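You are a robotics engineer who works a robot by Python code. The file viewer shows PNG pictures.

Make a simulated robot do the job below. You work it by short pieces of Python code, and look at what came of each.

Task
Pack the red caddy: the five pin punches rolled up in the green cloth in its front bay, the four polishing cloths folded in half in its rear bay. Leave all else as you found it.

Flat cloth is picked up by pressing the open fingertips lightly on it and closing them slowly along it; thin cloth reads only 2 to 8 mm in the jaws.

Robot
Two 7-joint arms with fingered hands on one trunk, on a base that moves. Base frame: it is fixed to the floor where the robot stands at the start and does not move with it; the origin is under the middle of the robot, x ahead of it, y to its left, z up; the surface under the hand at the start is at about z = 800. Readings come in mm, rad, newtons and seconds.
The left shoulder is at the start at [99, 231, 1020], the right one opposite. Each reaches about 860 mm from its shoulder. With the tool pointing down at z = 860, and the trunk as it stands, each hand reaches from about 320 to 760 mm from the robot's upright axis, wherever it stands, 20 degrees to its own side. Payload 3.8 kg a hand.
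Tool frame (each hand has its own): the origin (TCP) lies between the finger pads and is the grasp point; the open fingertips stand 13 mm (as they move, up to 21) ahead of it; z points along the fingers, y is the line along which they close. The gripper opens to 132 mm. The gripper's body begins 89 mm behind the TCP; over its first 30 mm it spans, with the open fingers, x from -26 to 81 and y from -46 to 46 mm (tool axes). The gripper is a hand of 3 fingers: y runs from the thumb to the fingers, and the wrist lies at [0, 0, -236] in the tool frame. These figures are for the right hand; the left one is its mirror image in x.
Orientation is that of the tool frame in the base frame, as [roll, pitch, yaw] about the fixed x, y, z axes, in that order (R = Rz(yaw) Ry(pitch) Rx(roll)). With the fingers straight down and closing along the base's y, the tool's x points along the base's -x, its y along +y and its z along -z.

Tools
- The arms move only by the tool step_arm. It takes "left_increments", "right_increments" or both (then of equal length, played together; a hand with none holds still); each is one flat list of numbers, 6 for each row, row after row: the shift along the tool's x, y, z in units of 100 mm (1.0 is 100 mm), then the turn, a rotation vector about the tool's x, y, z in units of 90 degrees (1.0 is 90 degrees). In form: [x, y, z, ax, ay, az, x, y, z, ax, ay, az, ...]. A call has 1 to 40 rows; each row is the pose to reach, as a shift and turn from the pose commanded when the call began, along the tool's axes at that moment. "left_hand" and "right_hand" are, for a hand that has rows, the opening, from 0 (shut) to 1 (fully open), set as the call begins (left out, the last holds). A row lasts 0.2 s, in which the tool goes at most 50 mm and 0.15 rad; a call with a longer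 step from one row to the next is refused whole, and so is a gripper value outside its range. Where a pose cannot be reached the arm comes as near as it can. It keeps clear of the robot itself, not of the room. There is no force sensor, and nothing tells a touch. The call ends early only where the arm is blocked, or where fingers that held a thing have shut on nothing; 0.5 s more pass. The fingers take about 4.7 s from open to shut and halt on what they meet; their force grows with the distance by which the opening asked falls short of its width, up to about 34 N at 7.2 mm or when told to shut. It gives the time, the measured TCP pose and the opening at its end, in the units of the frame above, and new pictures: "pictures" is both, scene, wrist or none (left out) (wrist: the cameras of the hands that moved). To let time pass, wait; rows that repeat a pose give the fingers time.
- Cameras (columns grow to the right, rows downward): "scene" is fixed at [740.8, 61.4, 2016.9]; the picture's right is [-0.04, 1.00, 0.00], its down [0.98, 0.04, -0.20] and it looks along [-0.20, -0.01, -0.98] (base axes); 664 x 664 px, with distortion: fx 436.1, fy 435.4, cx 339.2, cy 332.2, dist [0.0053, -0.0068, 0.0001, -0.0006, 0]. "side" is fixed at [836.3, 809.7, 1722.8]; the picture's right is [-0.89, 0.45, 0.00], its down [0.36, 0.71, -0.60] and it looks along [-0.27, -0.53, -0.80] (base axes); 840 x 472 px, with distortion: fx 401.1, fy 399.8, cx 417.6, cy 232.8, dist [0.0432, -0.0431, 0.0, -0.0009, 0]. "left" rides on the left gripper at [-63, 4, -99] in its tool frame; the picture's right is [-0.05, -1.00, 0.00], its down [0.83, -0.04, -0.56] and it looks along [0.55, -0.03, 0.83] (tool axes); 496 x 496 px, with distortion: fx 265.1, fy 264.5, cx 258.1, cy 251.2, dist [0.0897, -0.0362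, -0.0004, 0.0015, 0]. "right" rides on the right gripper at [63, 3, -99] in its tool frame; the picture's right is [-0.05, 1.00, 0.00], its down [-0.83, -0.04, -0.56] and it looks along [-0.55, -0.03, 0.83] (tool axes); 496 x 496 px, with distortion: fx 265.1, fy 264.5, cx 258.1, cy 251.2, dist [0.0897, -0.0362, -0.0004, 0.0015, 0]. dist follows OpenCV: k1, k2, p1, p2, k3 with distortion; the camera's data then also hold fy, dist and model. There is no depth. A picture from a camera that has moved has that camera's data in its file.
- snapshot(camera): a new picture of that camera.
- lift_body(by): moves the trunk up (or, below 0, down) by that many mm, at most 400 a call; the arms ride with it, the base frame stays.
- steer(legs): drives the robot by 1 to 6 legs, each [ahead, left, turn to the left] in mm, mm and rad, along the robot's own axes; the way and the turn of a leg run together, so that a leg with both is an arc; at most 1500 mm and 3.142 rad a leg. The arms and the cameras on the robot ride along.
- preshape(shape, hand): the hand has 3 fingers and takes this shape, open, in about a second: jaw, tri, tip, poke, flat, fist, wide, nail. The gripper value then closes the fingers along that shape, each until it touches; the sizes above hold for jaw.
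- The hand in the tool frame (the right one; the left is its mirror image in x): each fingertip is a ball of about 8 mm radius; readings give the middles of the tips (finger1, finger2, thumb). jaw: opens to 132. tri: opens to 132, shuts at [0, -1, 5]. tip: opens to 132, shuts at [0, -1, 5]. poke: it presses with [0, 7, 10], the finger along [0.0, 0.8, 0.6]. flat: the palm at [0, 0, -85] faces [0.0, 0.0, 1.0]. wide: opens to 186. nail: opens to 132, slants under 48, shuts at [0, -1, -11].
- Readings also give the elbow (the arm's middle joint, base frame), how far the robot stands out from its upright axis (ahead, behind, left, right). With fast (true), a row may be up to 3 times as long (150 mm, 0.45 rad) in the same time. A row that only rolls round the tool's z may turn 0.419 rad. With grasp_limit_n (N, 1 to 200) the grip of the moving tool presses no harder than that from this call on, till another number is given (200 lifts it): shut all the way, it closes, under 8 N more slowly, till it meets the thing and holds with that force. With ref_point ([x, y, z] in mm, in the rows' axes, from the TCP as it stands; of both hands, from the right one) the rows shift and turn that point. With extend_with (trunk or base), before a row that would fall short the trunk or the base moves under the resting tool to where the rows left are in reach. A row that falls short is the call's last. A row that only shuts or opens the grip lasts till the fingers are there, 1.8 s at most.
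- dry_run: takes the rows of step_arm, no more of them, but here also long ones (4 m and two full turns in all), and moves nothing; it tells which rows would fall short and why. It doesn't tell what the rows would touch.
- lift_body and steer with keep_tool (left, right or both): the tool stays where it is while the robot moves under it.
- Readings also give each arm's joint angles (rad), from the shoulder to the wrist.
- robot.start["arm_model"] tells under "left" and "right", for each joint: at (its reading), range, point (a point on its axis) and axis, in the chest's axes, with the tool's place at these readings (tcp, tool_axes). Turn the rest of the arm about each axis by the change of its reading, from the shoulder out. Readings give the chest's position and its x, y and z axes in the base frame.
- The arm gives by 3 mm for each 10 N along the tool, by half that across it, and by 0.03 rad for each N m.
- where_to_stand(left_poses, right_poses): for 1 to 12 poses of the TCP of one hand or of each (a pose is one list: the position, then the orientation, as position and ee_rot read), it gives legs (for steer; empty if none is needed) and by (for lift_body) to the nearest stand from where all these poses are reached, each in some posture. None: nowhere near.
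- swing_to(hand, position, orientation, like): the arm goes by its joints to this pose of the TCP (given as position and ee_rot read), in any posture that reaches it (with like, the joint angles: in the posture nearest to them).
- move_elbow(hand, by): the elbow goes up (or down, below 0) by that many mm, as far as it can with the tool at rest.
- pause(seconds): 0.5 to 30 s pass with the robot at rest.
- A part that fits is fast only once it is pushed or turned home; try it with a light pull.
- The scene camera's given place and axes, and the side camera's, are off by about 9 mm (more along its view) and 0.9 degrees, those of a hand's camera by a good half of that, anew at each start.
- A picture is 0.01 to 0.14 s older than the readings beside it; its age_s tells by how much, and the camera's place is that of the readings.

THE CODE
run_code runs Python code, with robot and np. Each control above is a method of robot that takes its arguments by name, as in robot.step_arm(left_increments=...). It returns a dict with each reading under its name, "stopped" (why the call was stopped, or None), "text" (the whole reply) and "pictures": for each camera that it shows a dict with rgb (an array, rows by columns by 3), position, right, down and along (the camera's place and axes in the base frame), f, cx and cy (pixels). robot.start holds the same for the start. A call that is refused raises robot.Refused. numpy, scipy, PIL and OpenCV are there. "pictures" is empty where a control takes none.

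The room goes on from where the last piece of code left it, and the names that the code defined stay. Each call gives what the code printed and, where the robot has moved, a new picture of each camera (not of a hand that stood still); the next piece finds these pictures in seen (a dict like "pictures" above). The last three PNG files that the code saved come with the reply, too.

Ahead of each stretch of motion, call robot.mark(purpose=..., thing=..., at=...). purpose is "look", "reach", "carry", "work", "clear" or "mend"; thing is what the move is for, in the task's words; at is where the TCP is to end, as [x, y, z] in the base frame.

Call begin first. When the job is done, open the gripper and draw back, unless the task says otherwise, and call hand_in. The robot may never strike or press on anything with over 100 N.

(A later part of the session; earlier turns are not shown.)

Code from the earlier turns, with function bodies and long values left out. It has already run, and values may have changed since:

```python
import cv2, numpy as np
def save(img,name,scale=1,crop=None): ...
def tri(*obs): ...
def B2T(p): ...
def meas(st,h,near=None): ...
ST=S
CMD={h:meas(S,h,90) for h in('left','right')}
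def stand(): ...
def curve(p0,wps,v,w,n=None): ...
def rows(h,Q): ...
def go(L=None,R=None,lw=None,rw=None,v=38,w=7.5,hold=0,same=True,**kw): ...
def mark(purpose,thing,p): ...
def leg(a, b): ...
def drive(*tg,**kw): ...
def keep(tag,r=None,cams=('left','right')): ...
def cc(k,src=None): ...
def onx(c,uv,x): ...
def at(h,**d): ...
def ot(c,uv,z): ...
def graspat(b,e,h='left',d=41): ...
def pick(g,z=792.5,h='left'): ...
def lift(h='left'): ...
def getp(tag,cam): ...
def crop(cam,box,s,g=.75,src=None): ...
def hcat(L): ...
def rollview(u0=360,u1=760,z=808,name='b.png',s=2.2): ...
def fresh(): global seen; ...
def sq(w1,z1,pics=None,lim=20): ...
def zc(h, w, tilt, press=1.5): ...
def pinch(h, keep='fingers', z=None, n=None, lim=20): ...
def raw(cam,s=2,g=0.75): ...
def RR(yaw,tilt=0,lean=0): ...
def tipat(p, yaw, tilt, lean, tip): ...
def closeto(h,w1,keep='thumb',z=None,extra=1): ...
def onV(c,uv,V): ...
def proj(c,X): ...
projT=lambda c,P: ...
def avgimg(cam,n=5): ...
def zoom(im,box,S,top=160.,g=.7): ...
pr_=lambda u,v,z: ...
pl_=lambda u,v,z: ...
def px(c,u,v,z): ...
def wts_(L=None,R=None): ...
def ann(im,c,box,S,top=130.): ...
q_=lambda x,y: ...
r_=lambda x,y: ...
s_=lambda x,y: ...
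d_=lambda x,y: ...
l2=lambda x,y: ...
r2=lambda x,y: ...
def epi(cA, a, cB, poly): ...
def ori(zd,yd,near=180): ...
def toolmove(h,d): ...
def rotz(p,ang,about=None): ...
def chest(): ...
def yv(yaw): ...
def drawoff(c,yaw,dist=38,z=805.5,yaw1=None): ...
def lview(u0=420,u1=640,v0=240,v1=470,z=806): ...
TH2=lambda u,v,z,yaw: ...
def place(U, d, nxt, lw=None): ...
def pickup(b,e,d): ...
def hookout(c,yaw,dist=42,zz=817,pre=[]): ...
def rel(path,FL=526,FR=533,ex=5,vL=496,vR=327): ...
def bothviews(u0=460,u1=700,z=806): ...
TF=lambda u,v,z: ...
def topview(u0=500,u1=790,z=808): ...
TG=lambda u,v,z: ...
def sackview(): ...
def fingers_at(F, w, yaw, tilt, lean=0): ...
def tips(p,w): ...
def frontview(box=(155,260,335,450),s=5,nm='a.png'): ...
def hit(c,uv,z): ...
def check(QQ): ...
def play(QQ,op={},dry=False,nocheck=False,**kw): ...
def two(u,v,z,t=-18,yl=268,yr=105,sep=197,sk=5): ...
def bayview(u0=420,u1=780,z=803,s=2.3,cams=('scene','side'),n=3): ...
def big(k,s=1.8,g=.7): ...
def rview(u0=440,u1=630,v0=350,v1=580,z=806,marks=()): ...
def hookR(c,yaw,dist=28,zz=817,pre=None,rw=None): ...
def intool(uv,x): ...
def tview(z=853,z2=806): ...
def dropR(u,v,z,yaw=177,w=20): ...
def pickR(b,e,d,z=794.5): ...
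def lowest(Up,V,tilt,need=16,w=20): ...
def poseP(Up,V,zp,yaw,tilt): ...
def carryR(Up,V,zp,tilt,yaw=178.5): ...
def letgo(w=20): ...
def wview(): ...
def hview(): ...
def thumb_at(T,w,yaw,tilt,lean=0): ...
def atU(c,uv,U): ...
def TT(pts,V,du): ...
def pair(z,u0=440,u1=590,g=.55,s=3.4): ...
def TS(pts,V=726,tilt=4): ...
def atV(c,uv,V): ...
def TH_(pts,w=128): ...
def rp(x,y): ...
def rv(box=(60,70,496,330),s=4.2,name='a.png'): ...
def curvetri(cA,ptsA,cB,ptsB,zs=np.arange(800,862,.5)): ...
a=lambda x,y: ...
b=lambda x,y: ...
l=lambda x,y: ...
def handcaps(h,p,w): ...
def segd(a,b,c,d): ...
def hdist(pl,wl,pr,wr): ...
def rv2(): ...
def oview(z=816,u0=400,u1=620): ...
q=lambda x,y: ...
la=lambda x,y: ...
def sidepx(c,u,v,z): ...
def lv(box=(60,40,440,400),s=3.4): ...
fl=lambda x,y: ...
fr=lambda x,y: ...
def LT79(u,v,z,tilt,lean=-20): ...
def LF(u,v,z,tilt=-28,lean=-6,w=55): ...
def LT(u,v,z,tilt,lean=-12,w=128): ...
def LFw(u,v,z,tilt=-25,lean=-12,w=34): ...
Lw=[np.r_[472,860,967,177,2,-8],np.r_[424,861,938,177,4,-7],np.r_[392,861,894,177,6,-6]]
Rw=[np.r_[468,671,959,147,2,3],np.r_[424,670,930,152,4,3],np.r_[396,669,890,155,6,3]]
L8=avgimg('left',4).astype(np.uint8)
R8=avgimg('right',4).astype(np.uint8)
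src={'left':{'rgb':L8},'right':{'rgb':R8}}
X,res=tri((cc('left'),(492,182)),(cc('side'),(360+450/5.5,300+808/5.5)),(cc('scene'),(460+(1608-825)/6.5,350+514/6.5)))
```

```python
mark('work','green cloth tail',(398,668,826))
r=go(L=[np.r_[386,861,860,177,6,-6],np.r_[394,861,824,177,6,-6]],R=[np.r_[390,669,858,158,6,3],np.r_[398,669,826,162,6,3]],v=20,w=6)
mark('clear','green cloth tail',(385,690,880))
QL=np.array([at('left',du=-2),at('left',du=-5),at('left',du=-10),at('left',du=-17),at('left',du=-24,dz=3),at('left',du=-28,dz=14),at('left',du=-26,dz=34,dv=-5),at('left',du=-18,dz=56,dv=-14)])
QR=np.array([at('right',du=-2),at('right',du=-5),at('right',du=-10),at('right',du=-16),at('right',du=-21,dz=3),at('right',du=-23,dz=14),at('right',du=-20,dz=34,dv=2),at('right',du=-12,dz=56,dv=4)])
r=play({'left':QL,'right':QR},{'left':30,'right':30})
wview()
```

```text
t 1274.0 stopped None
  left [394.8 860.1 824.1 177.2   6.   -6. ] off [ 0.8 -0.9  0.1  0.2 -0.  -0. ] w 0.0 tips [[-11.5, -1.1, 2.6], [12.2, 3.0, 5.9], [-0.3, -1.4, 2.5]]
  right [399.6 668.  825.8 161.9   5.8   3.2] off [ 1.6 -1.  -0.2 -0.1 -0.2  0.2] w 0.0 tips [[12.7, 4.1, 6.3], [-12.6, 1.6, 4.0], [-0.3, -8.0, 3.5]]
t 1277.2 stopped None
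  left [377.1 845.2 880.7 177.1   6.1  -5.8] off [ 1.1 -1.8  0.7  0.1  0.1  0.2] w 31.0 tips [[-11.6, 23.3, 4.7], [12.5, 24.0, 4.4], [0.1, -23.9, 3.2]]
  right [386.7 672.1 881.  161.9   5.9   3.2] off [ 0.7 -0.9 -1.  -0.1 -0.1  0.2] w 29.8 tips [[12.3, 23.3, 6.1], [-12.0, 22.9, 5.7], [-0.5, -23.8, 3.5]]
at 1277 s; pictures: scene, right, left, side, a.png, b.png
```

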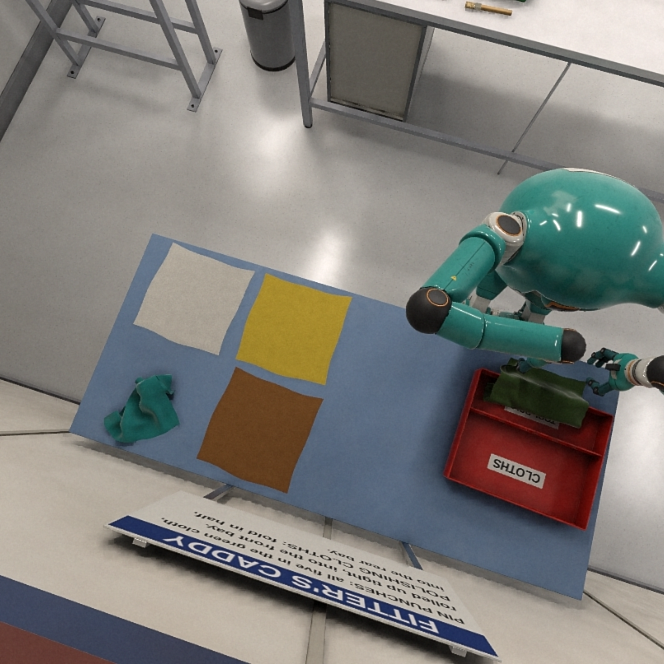

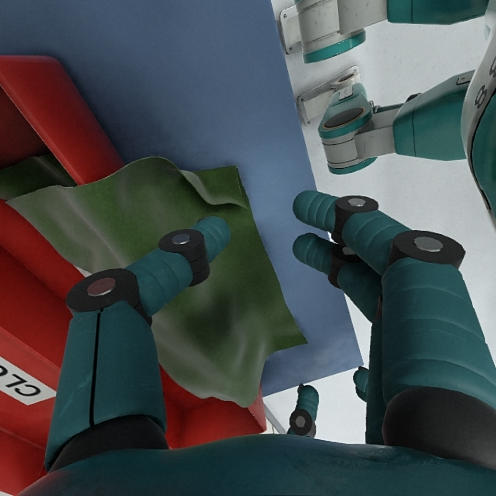

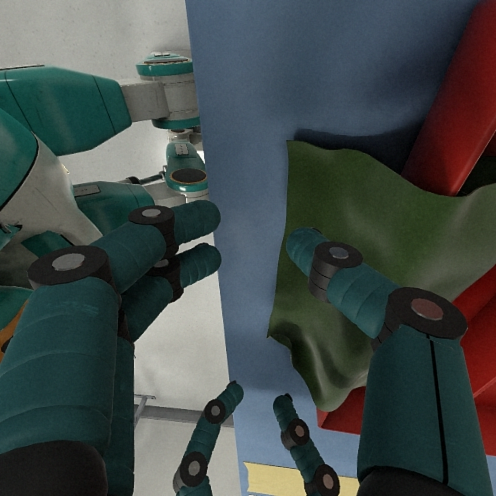

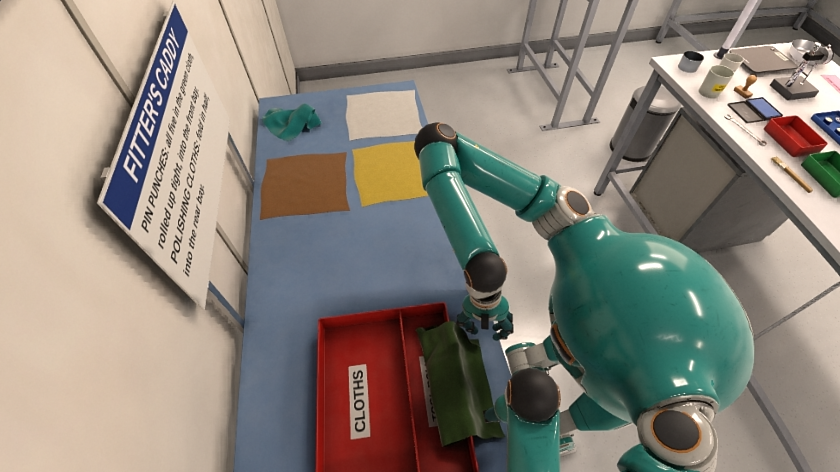

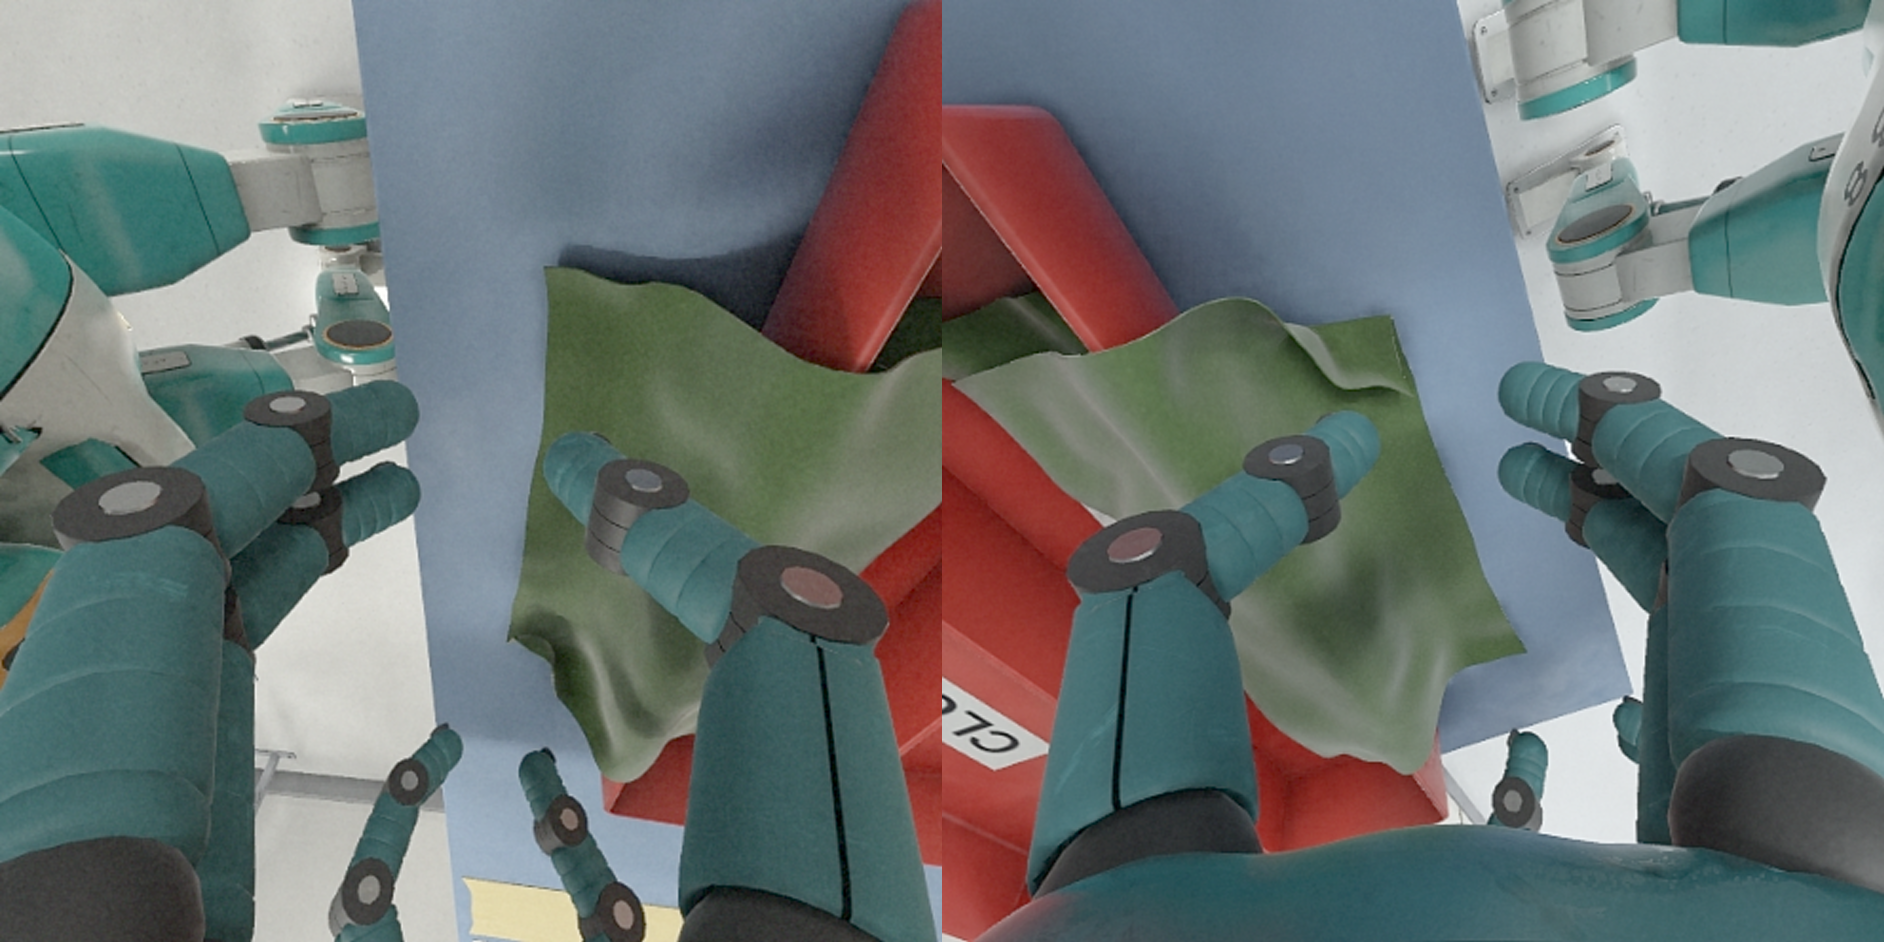

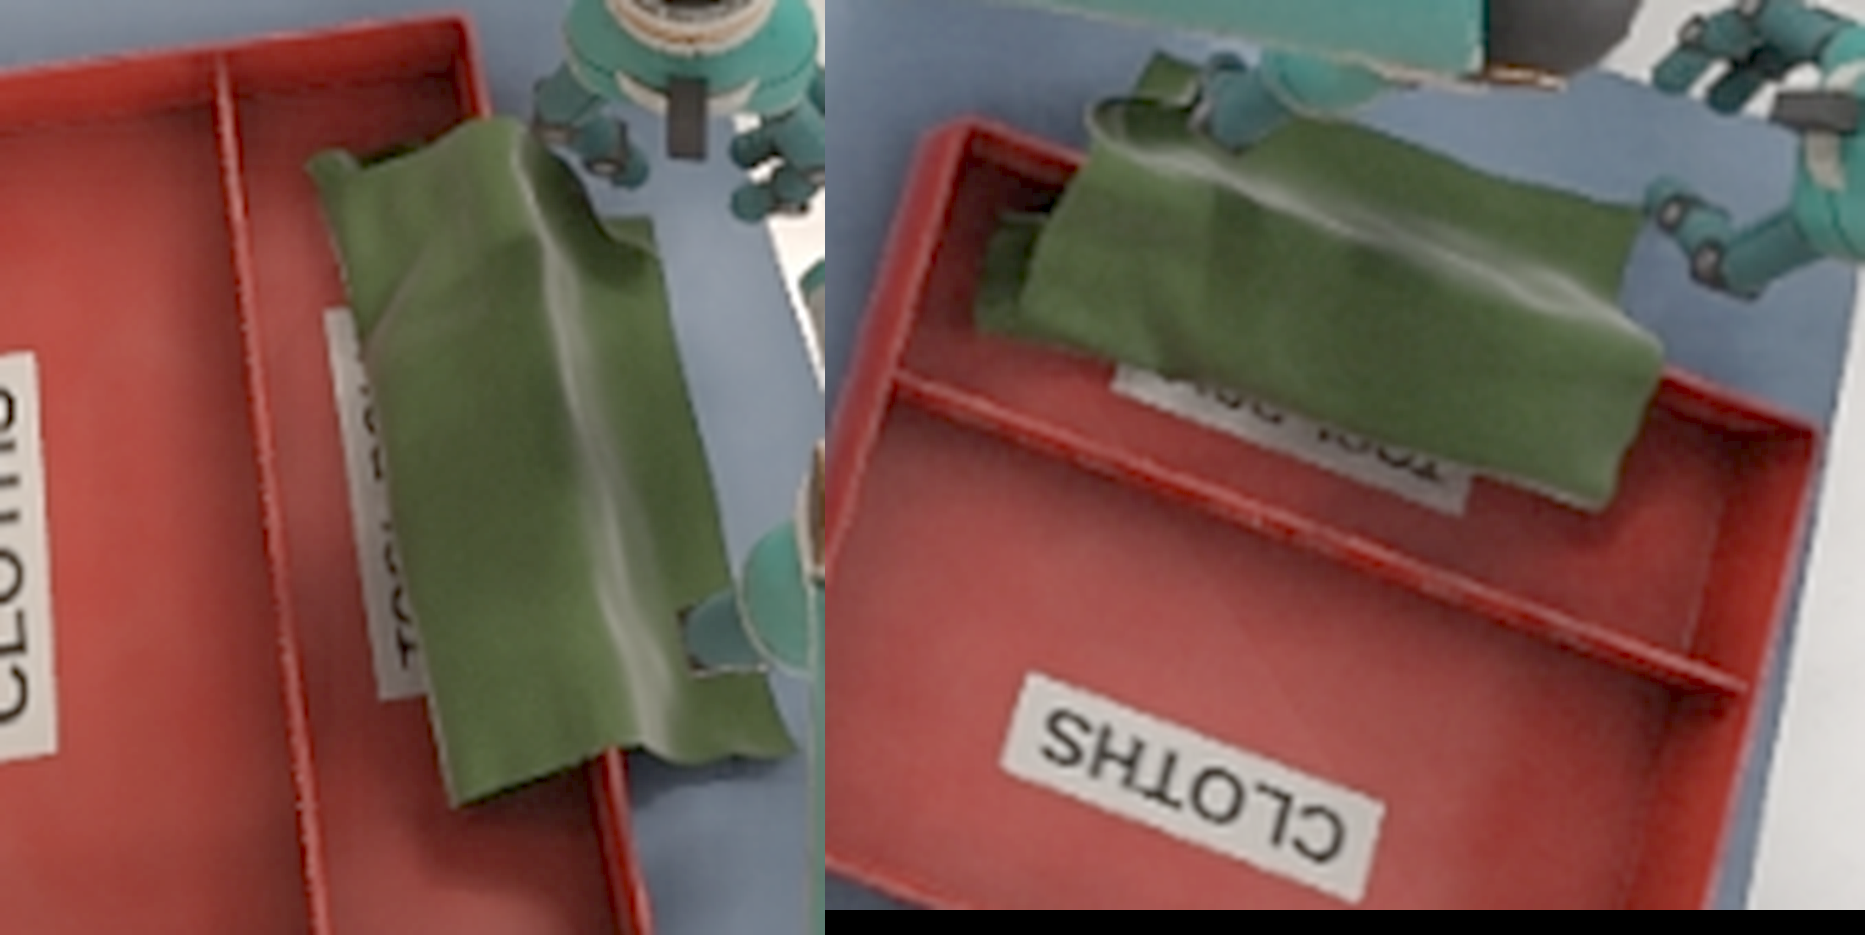

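```python
def TT(u,z,t=10,vl=770,vr=710,w=128,ll=-13,lr=13,dul=-2,dzl=-2):
    return thumb_at((u+dul,vl,z+dzl),w,177,t,ll), thumb_at((u,vr,z),w,177,t,lr)
for u,z in [(482,870),(482,843),(550,843)]:
    a,b=TT(u,z); print(np.round(a),np.round(b),hdist(a,128,b,128),np.round(tips(a,128)[0]))
a,b=TT(482,862)
Lw=[np.r_[395,815,895,177,8,-10],a]; Rw=[np.r_[398,685,895,170,8,9],b]
r=go(L=Lw,R=Rw,v=10,w=3,dry=True)
```

```text
[410. 775. 883. 177.  10. -13.] [412. 713. 887. 177.  10.  13.] (np.float64(19.0), 0, 3) [338. 777. 890.]
[410. 775. 856. 177.  10. -13.] [412. 713. 860. 177.  10.  13.] (np.float64(19.0), 0, 3) [338. 777. 863.]
[478. 775. 856. 177.  10. -13.] [480. 713. 860. 177.  10.  13.] (np.float64(19.0), 0, 3) [406. 777. 863.]
11 rows: every row is in reach
left fingertips at the last pose, as now bent (base frame): [[584.0, 651.0, 872.0], [578.0, 629.0, 877.0], [625.0, 625.0, 868.0]]
right fingertips at the last pose, as now bent (base frame): [[564.0, 572.0, 875.0], [572.0, 593.0, 881.0], [612.0, 567.0, 870.0]]
at 1277 s; pictures: scene, side
```

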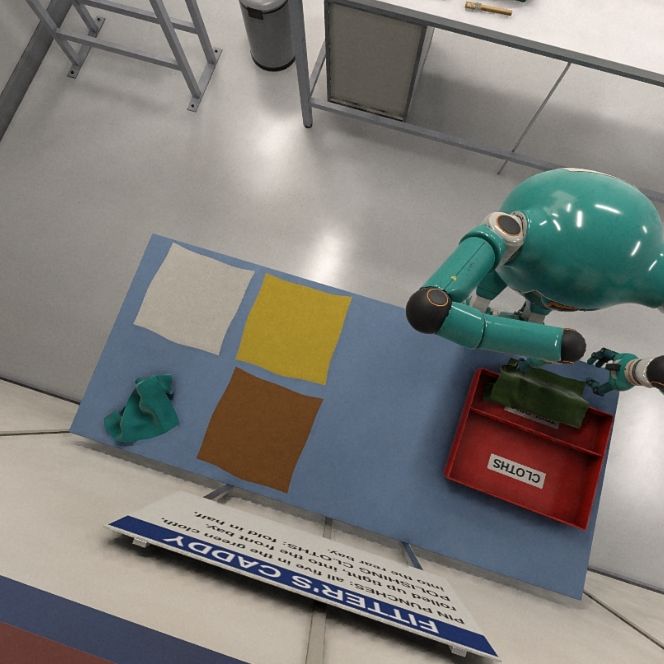

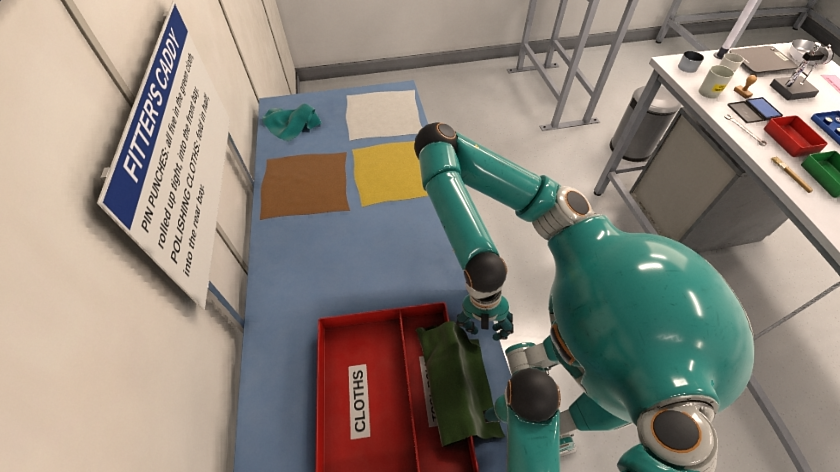

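```python
def TT(u,z,t=10,vl=771,vr=713,w=128,ll=-13,lr=13,dul=-2,dzl=-2):
    return thumb_at((u+dul,vl,z+dzl),w,177,t,ll), thumb_at((u,vr,z),w,177,t,lr)
a,b=TT(484,882)
mark('reach','rolled green cloth',b[:3])
QL=curve(CMD['left'],[np.r_[395,815,897,177,8,-10],a],10,3,17); QR=curve(CMD['right'],[np.r_[398,690,899,170,8,9],b],10,3,17)
r=play({'left':QL,'right':QR},{'left':128,'right':128})
a,b=TT(484,852); a1,b1=TT(484,866)
r=go(L=[a1,a],R=[b1,b],v=12)
wview()
```

```text
t 1280.9 stopped None
  left [412.7 774.3 896.4 177.1   9.8 -12.7] off [ 1.  -1.2  0.9  0.1 -0.2  0.3] w 128.0 tips [[-12.0, 71.7, 5.9], [11.8, 72.6, 4.6], [-0.7, -73.3, 4.3]]
  right [415.2 715.2 898.9 176.7   9.8  12.8] off [ 1.1 -0.6 -0.3 -0.3 -0.2 -0.2] w 127.1 tips [[11.4, 72.0, 4.9], [-12.1, 72.3, 4.9], [0.2, -73.7, 2.6]]
t 1282.2 stopped None
  left [412.3 774.  866.3 177.1   9.8 -12.8] off [ 0.6 -1.6  0.8  0.1 -0.2  0.2] w 128.0 tips [[-12.0, 71.7, 5.9], [11.8, 72.6, 4.6], [-0.7, -73.3, 4.3]]
  right [415.1 714.9 869.  177.1  10.1  13. ] off [ 1.1 -0.9 -0.2  0.1  0.1 -0. ] w 127.1 tips [[11.4, 72.0, 4.9], [-12.1, 72.3, 4.9], [0.2, -73.7, 2.6]]
at 1282 s; pictures: scene, right, left, side, a.png, b.png
```

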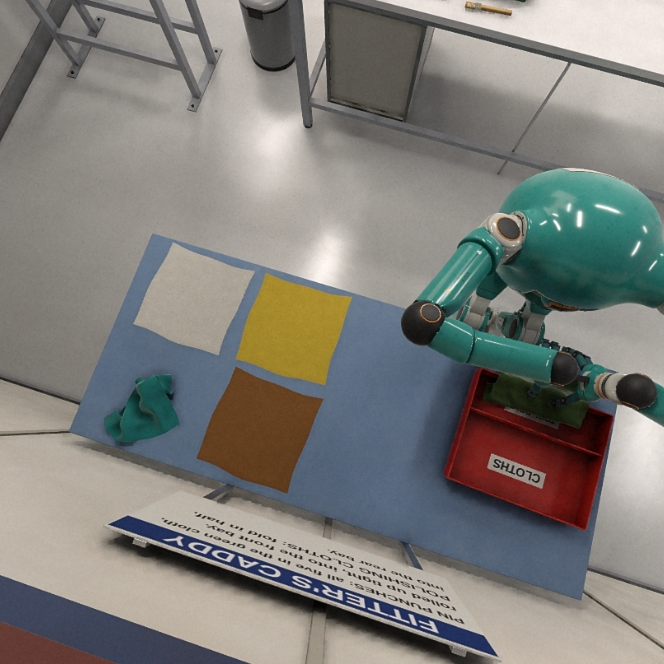

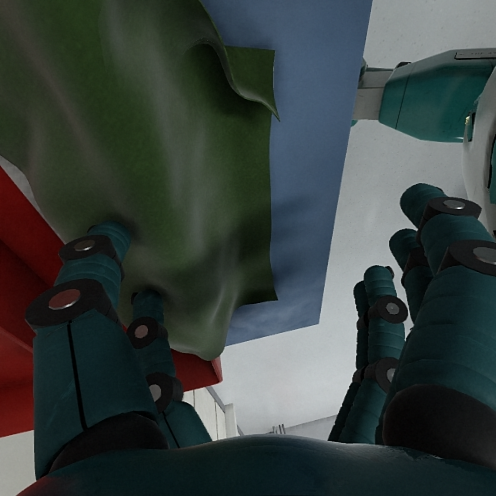

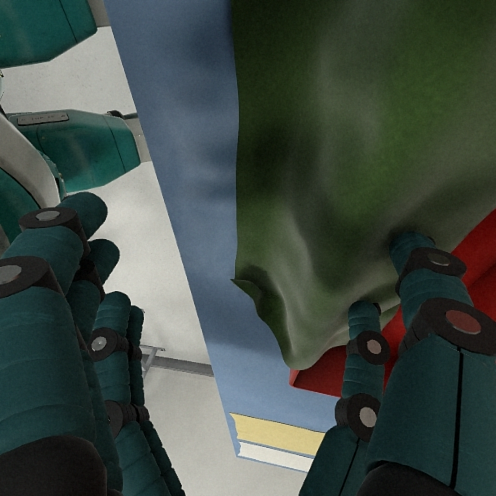

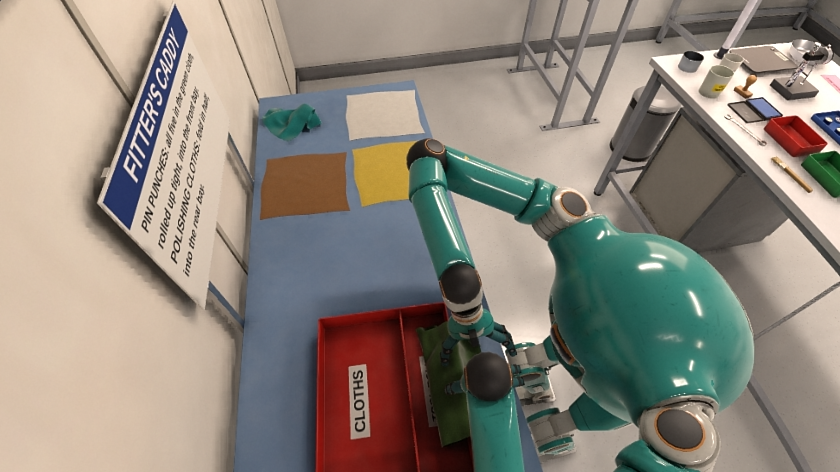

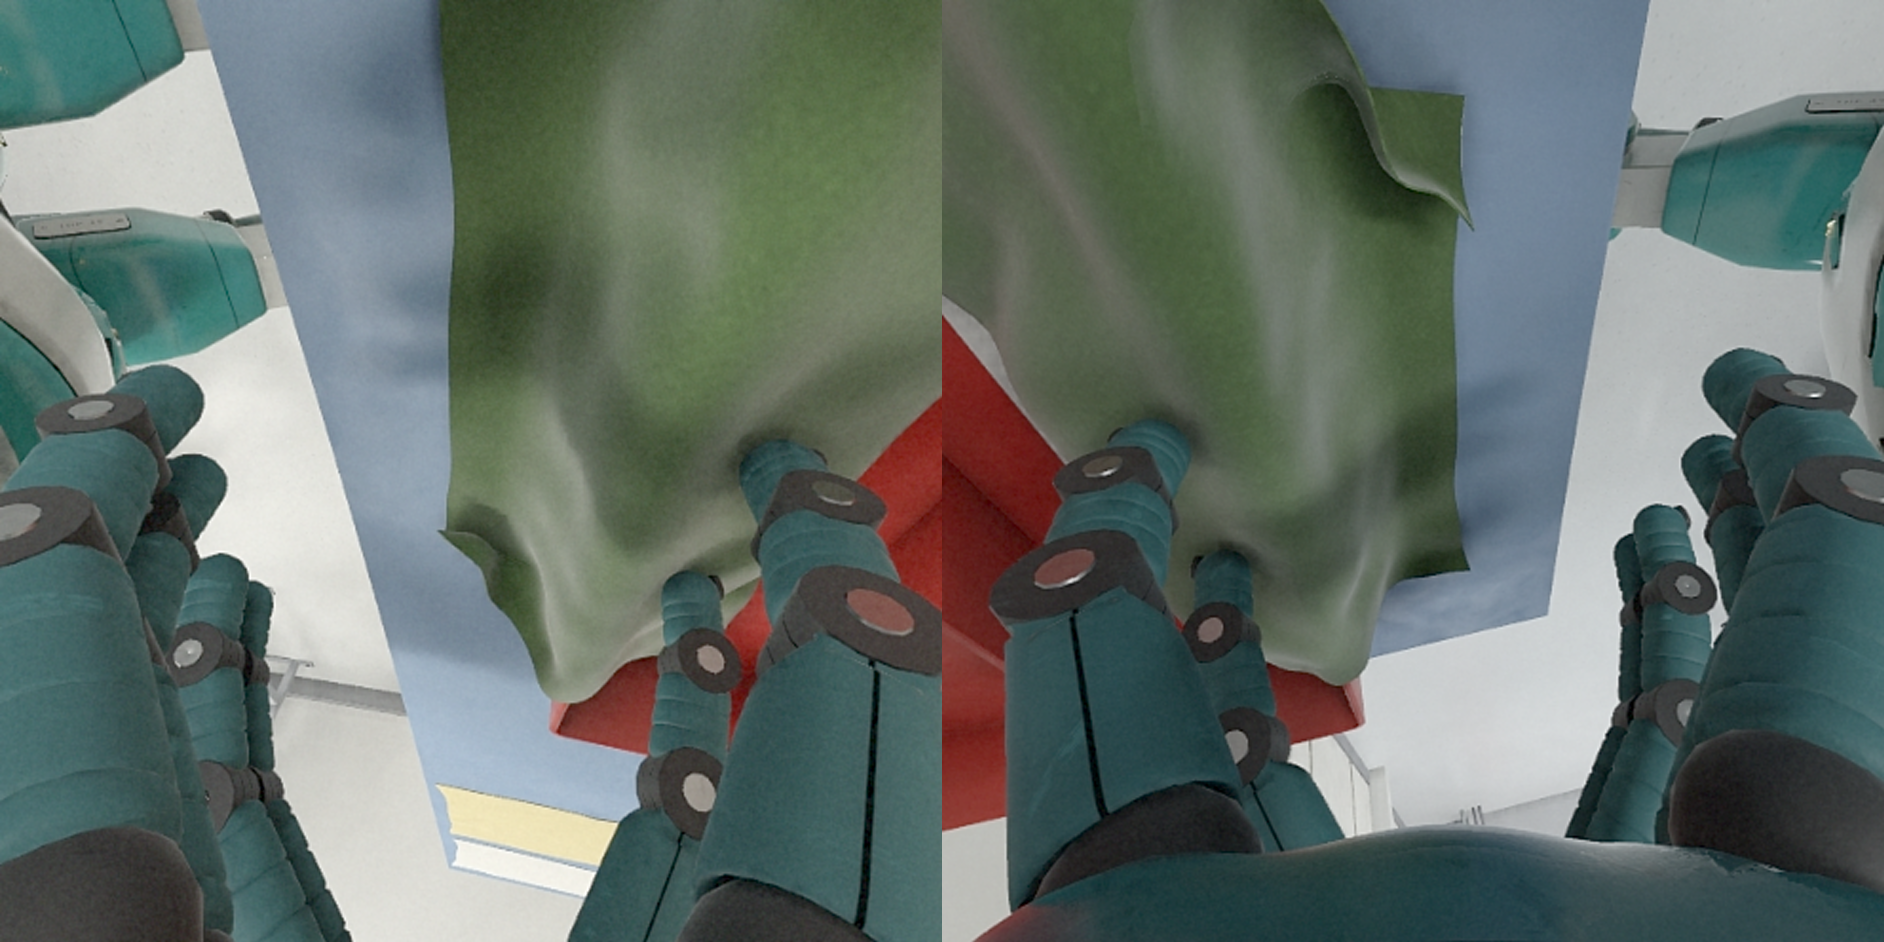

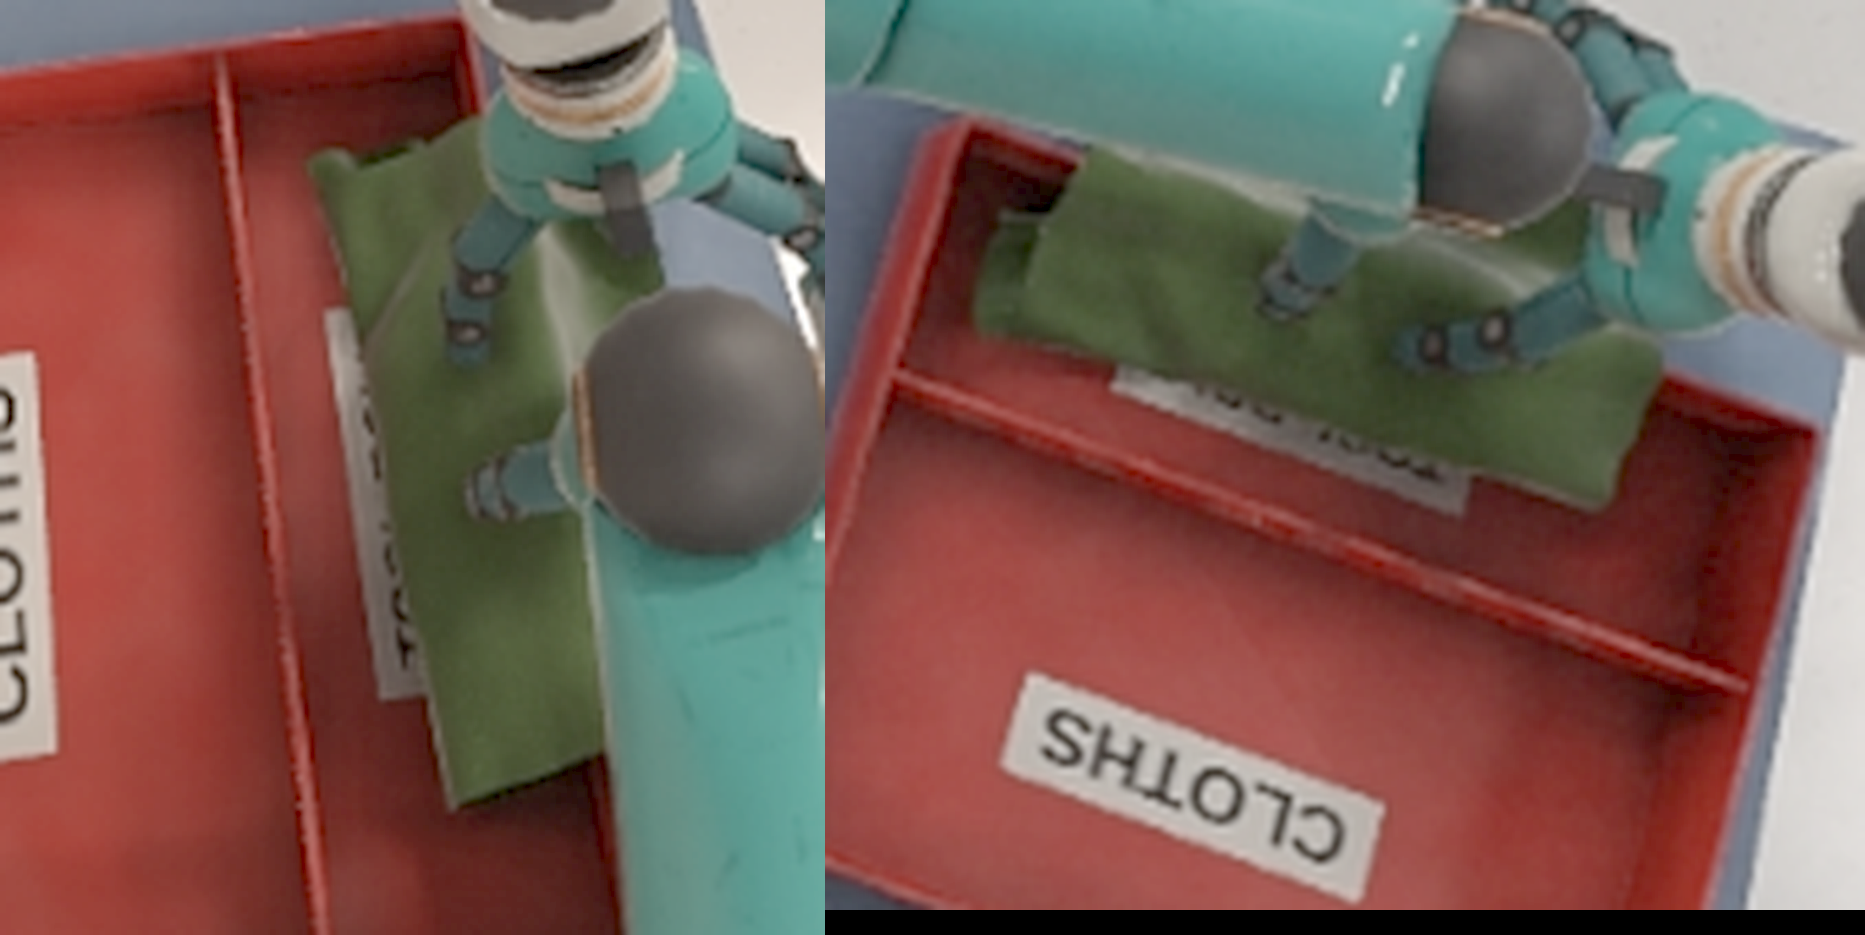

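```python
def toff():
    o=[]
    for h in ('left','right'):
        m=meas(ST,h); o.append((np.round(tips(m,128)[1]-tips(CMD[h],128)[1],1).tolist(), round(m[4]-CMD[h][4],2)))
    return o
print(toff())
mark('work','rolled green cloth',TT(484,843)[1][:3])
a,b=TT(484,843); r=go(L=[a],R=[b],v=5,quiet=True); print(toff())
```

```text
[([0.6, -1.5, 1.0], np.float64(-0.21)), ([1.1, -0.8, -0.3], np.float64(0.14))]
[([0.8, -1.5, 0.3], np.float64(-0.22)), ([0.9, -0.3, -0.5], np.float64(0.07))]
at 1284 s; pictures: scene, right, left, side
```

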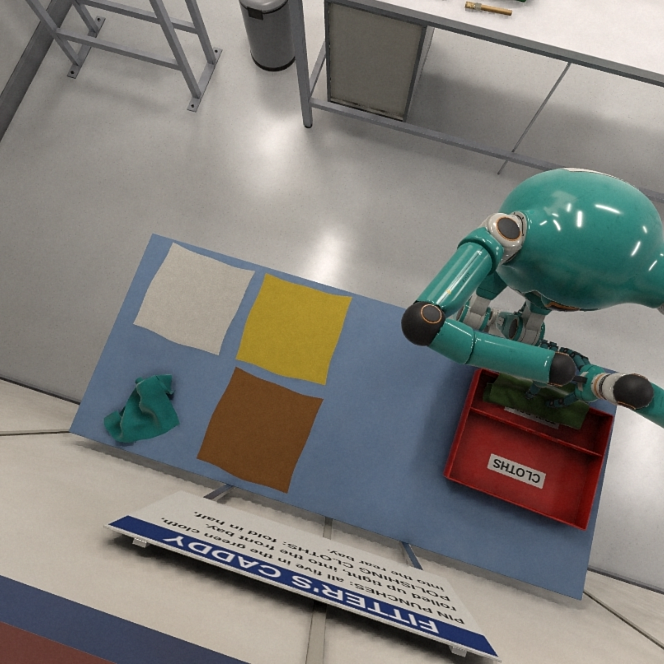

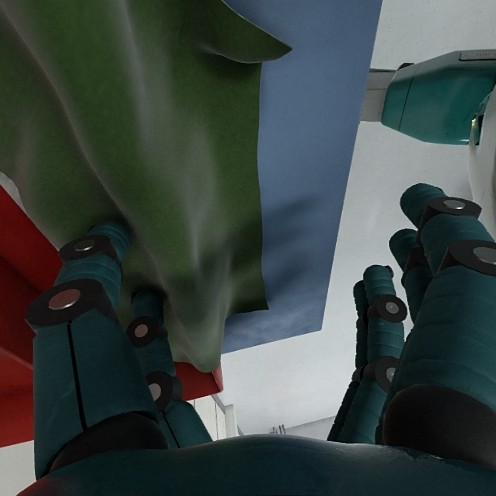

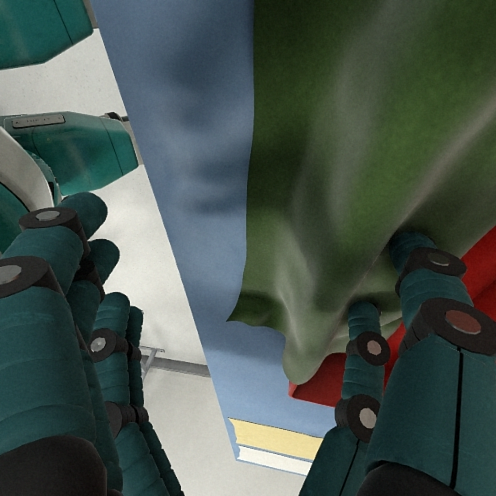

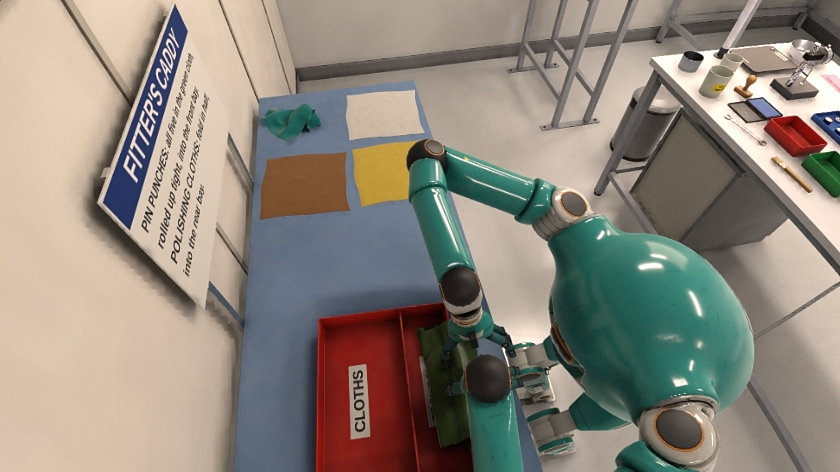

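```python
a,b=TT(484,839); r=go(L=[a],R=[b],v=4,quiet=True); print(toff())
```

```text
[([0.4, -1.8, 2.3], np.float64(-0.21)), ([0.9, -0.3, 0.8], np.float64(-0.2))]
at 1285 s; pictures: scene, side
```

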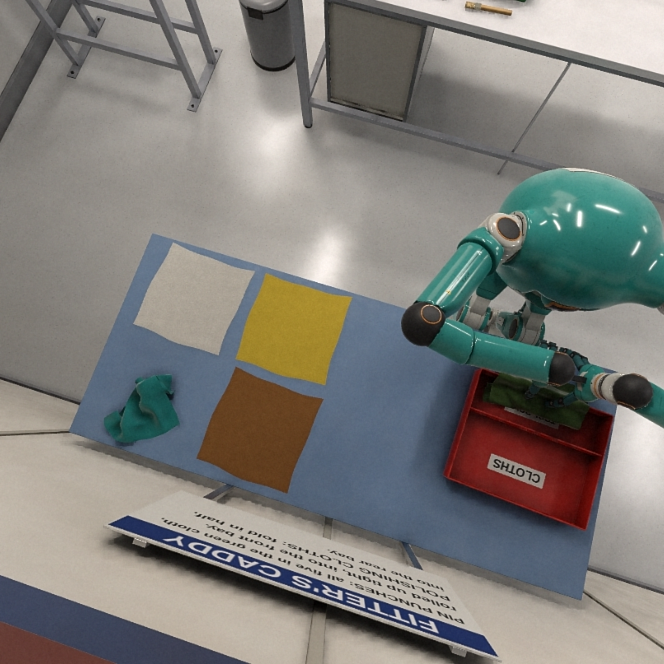

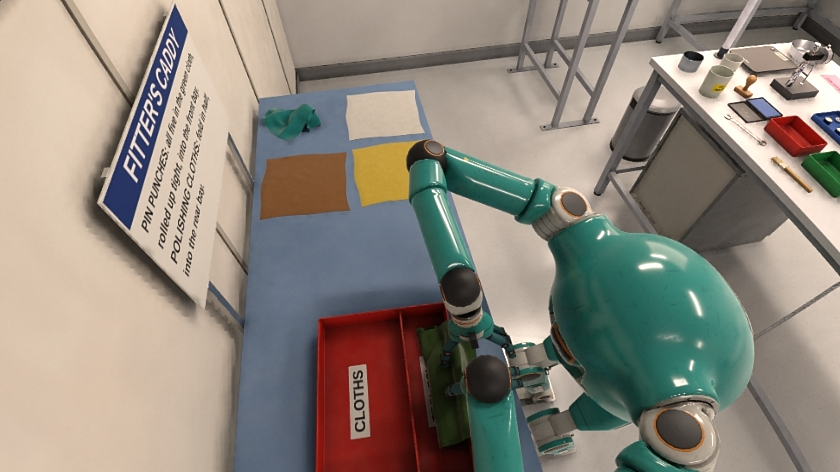

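```python
def stroke(pts,v=6,**kw):
    W=[TT(u,z,**kw) for u,z in pts]
    r=go(L=[w[0] for w in W],R=[w[1] for w in W],v=v,quiet=True); print(r['stopped'],toff()); return r
mark('work','rolled green cloth',TT(508,843)[1][:3])
r=stroke([(492,841),(500,842.5),(508,843)])
wview()
```

```text
None [([0.9, -1.9, -0.0], np.float64(0.25)), ([1.5, -1.1, -0.5], np.float64(0.09))]
at 1287 s; pictures: scene, right, left, side, a.png, b.png
```

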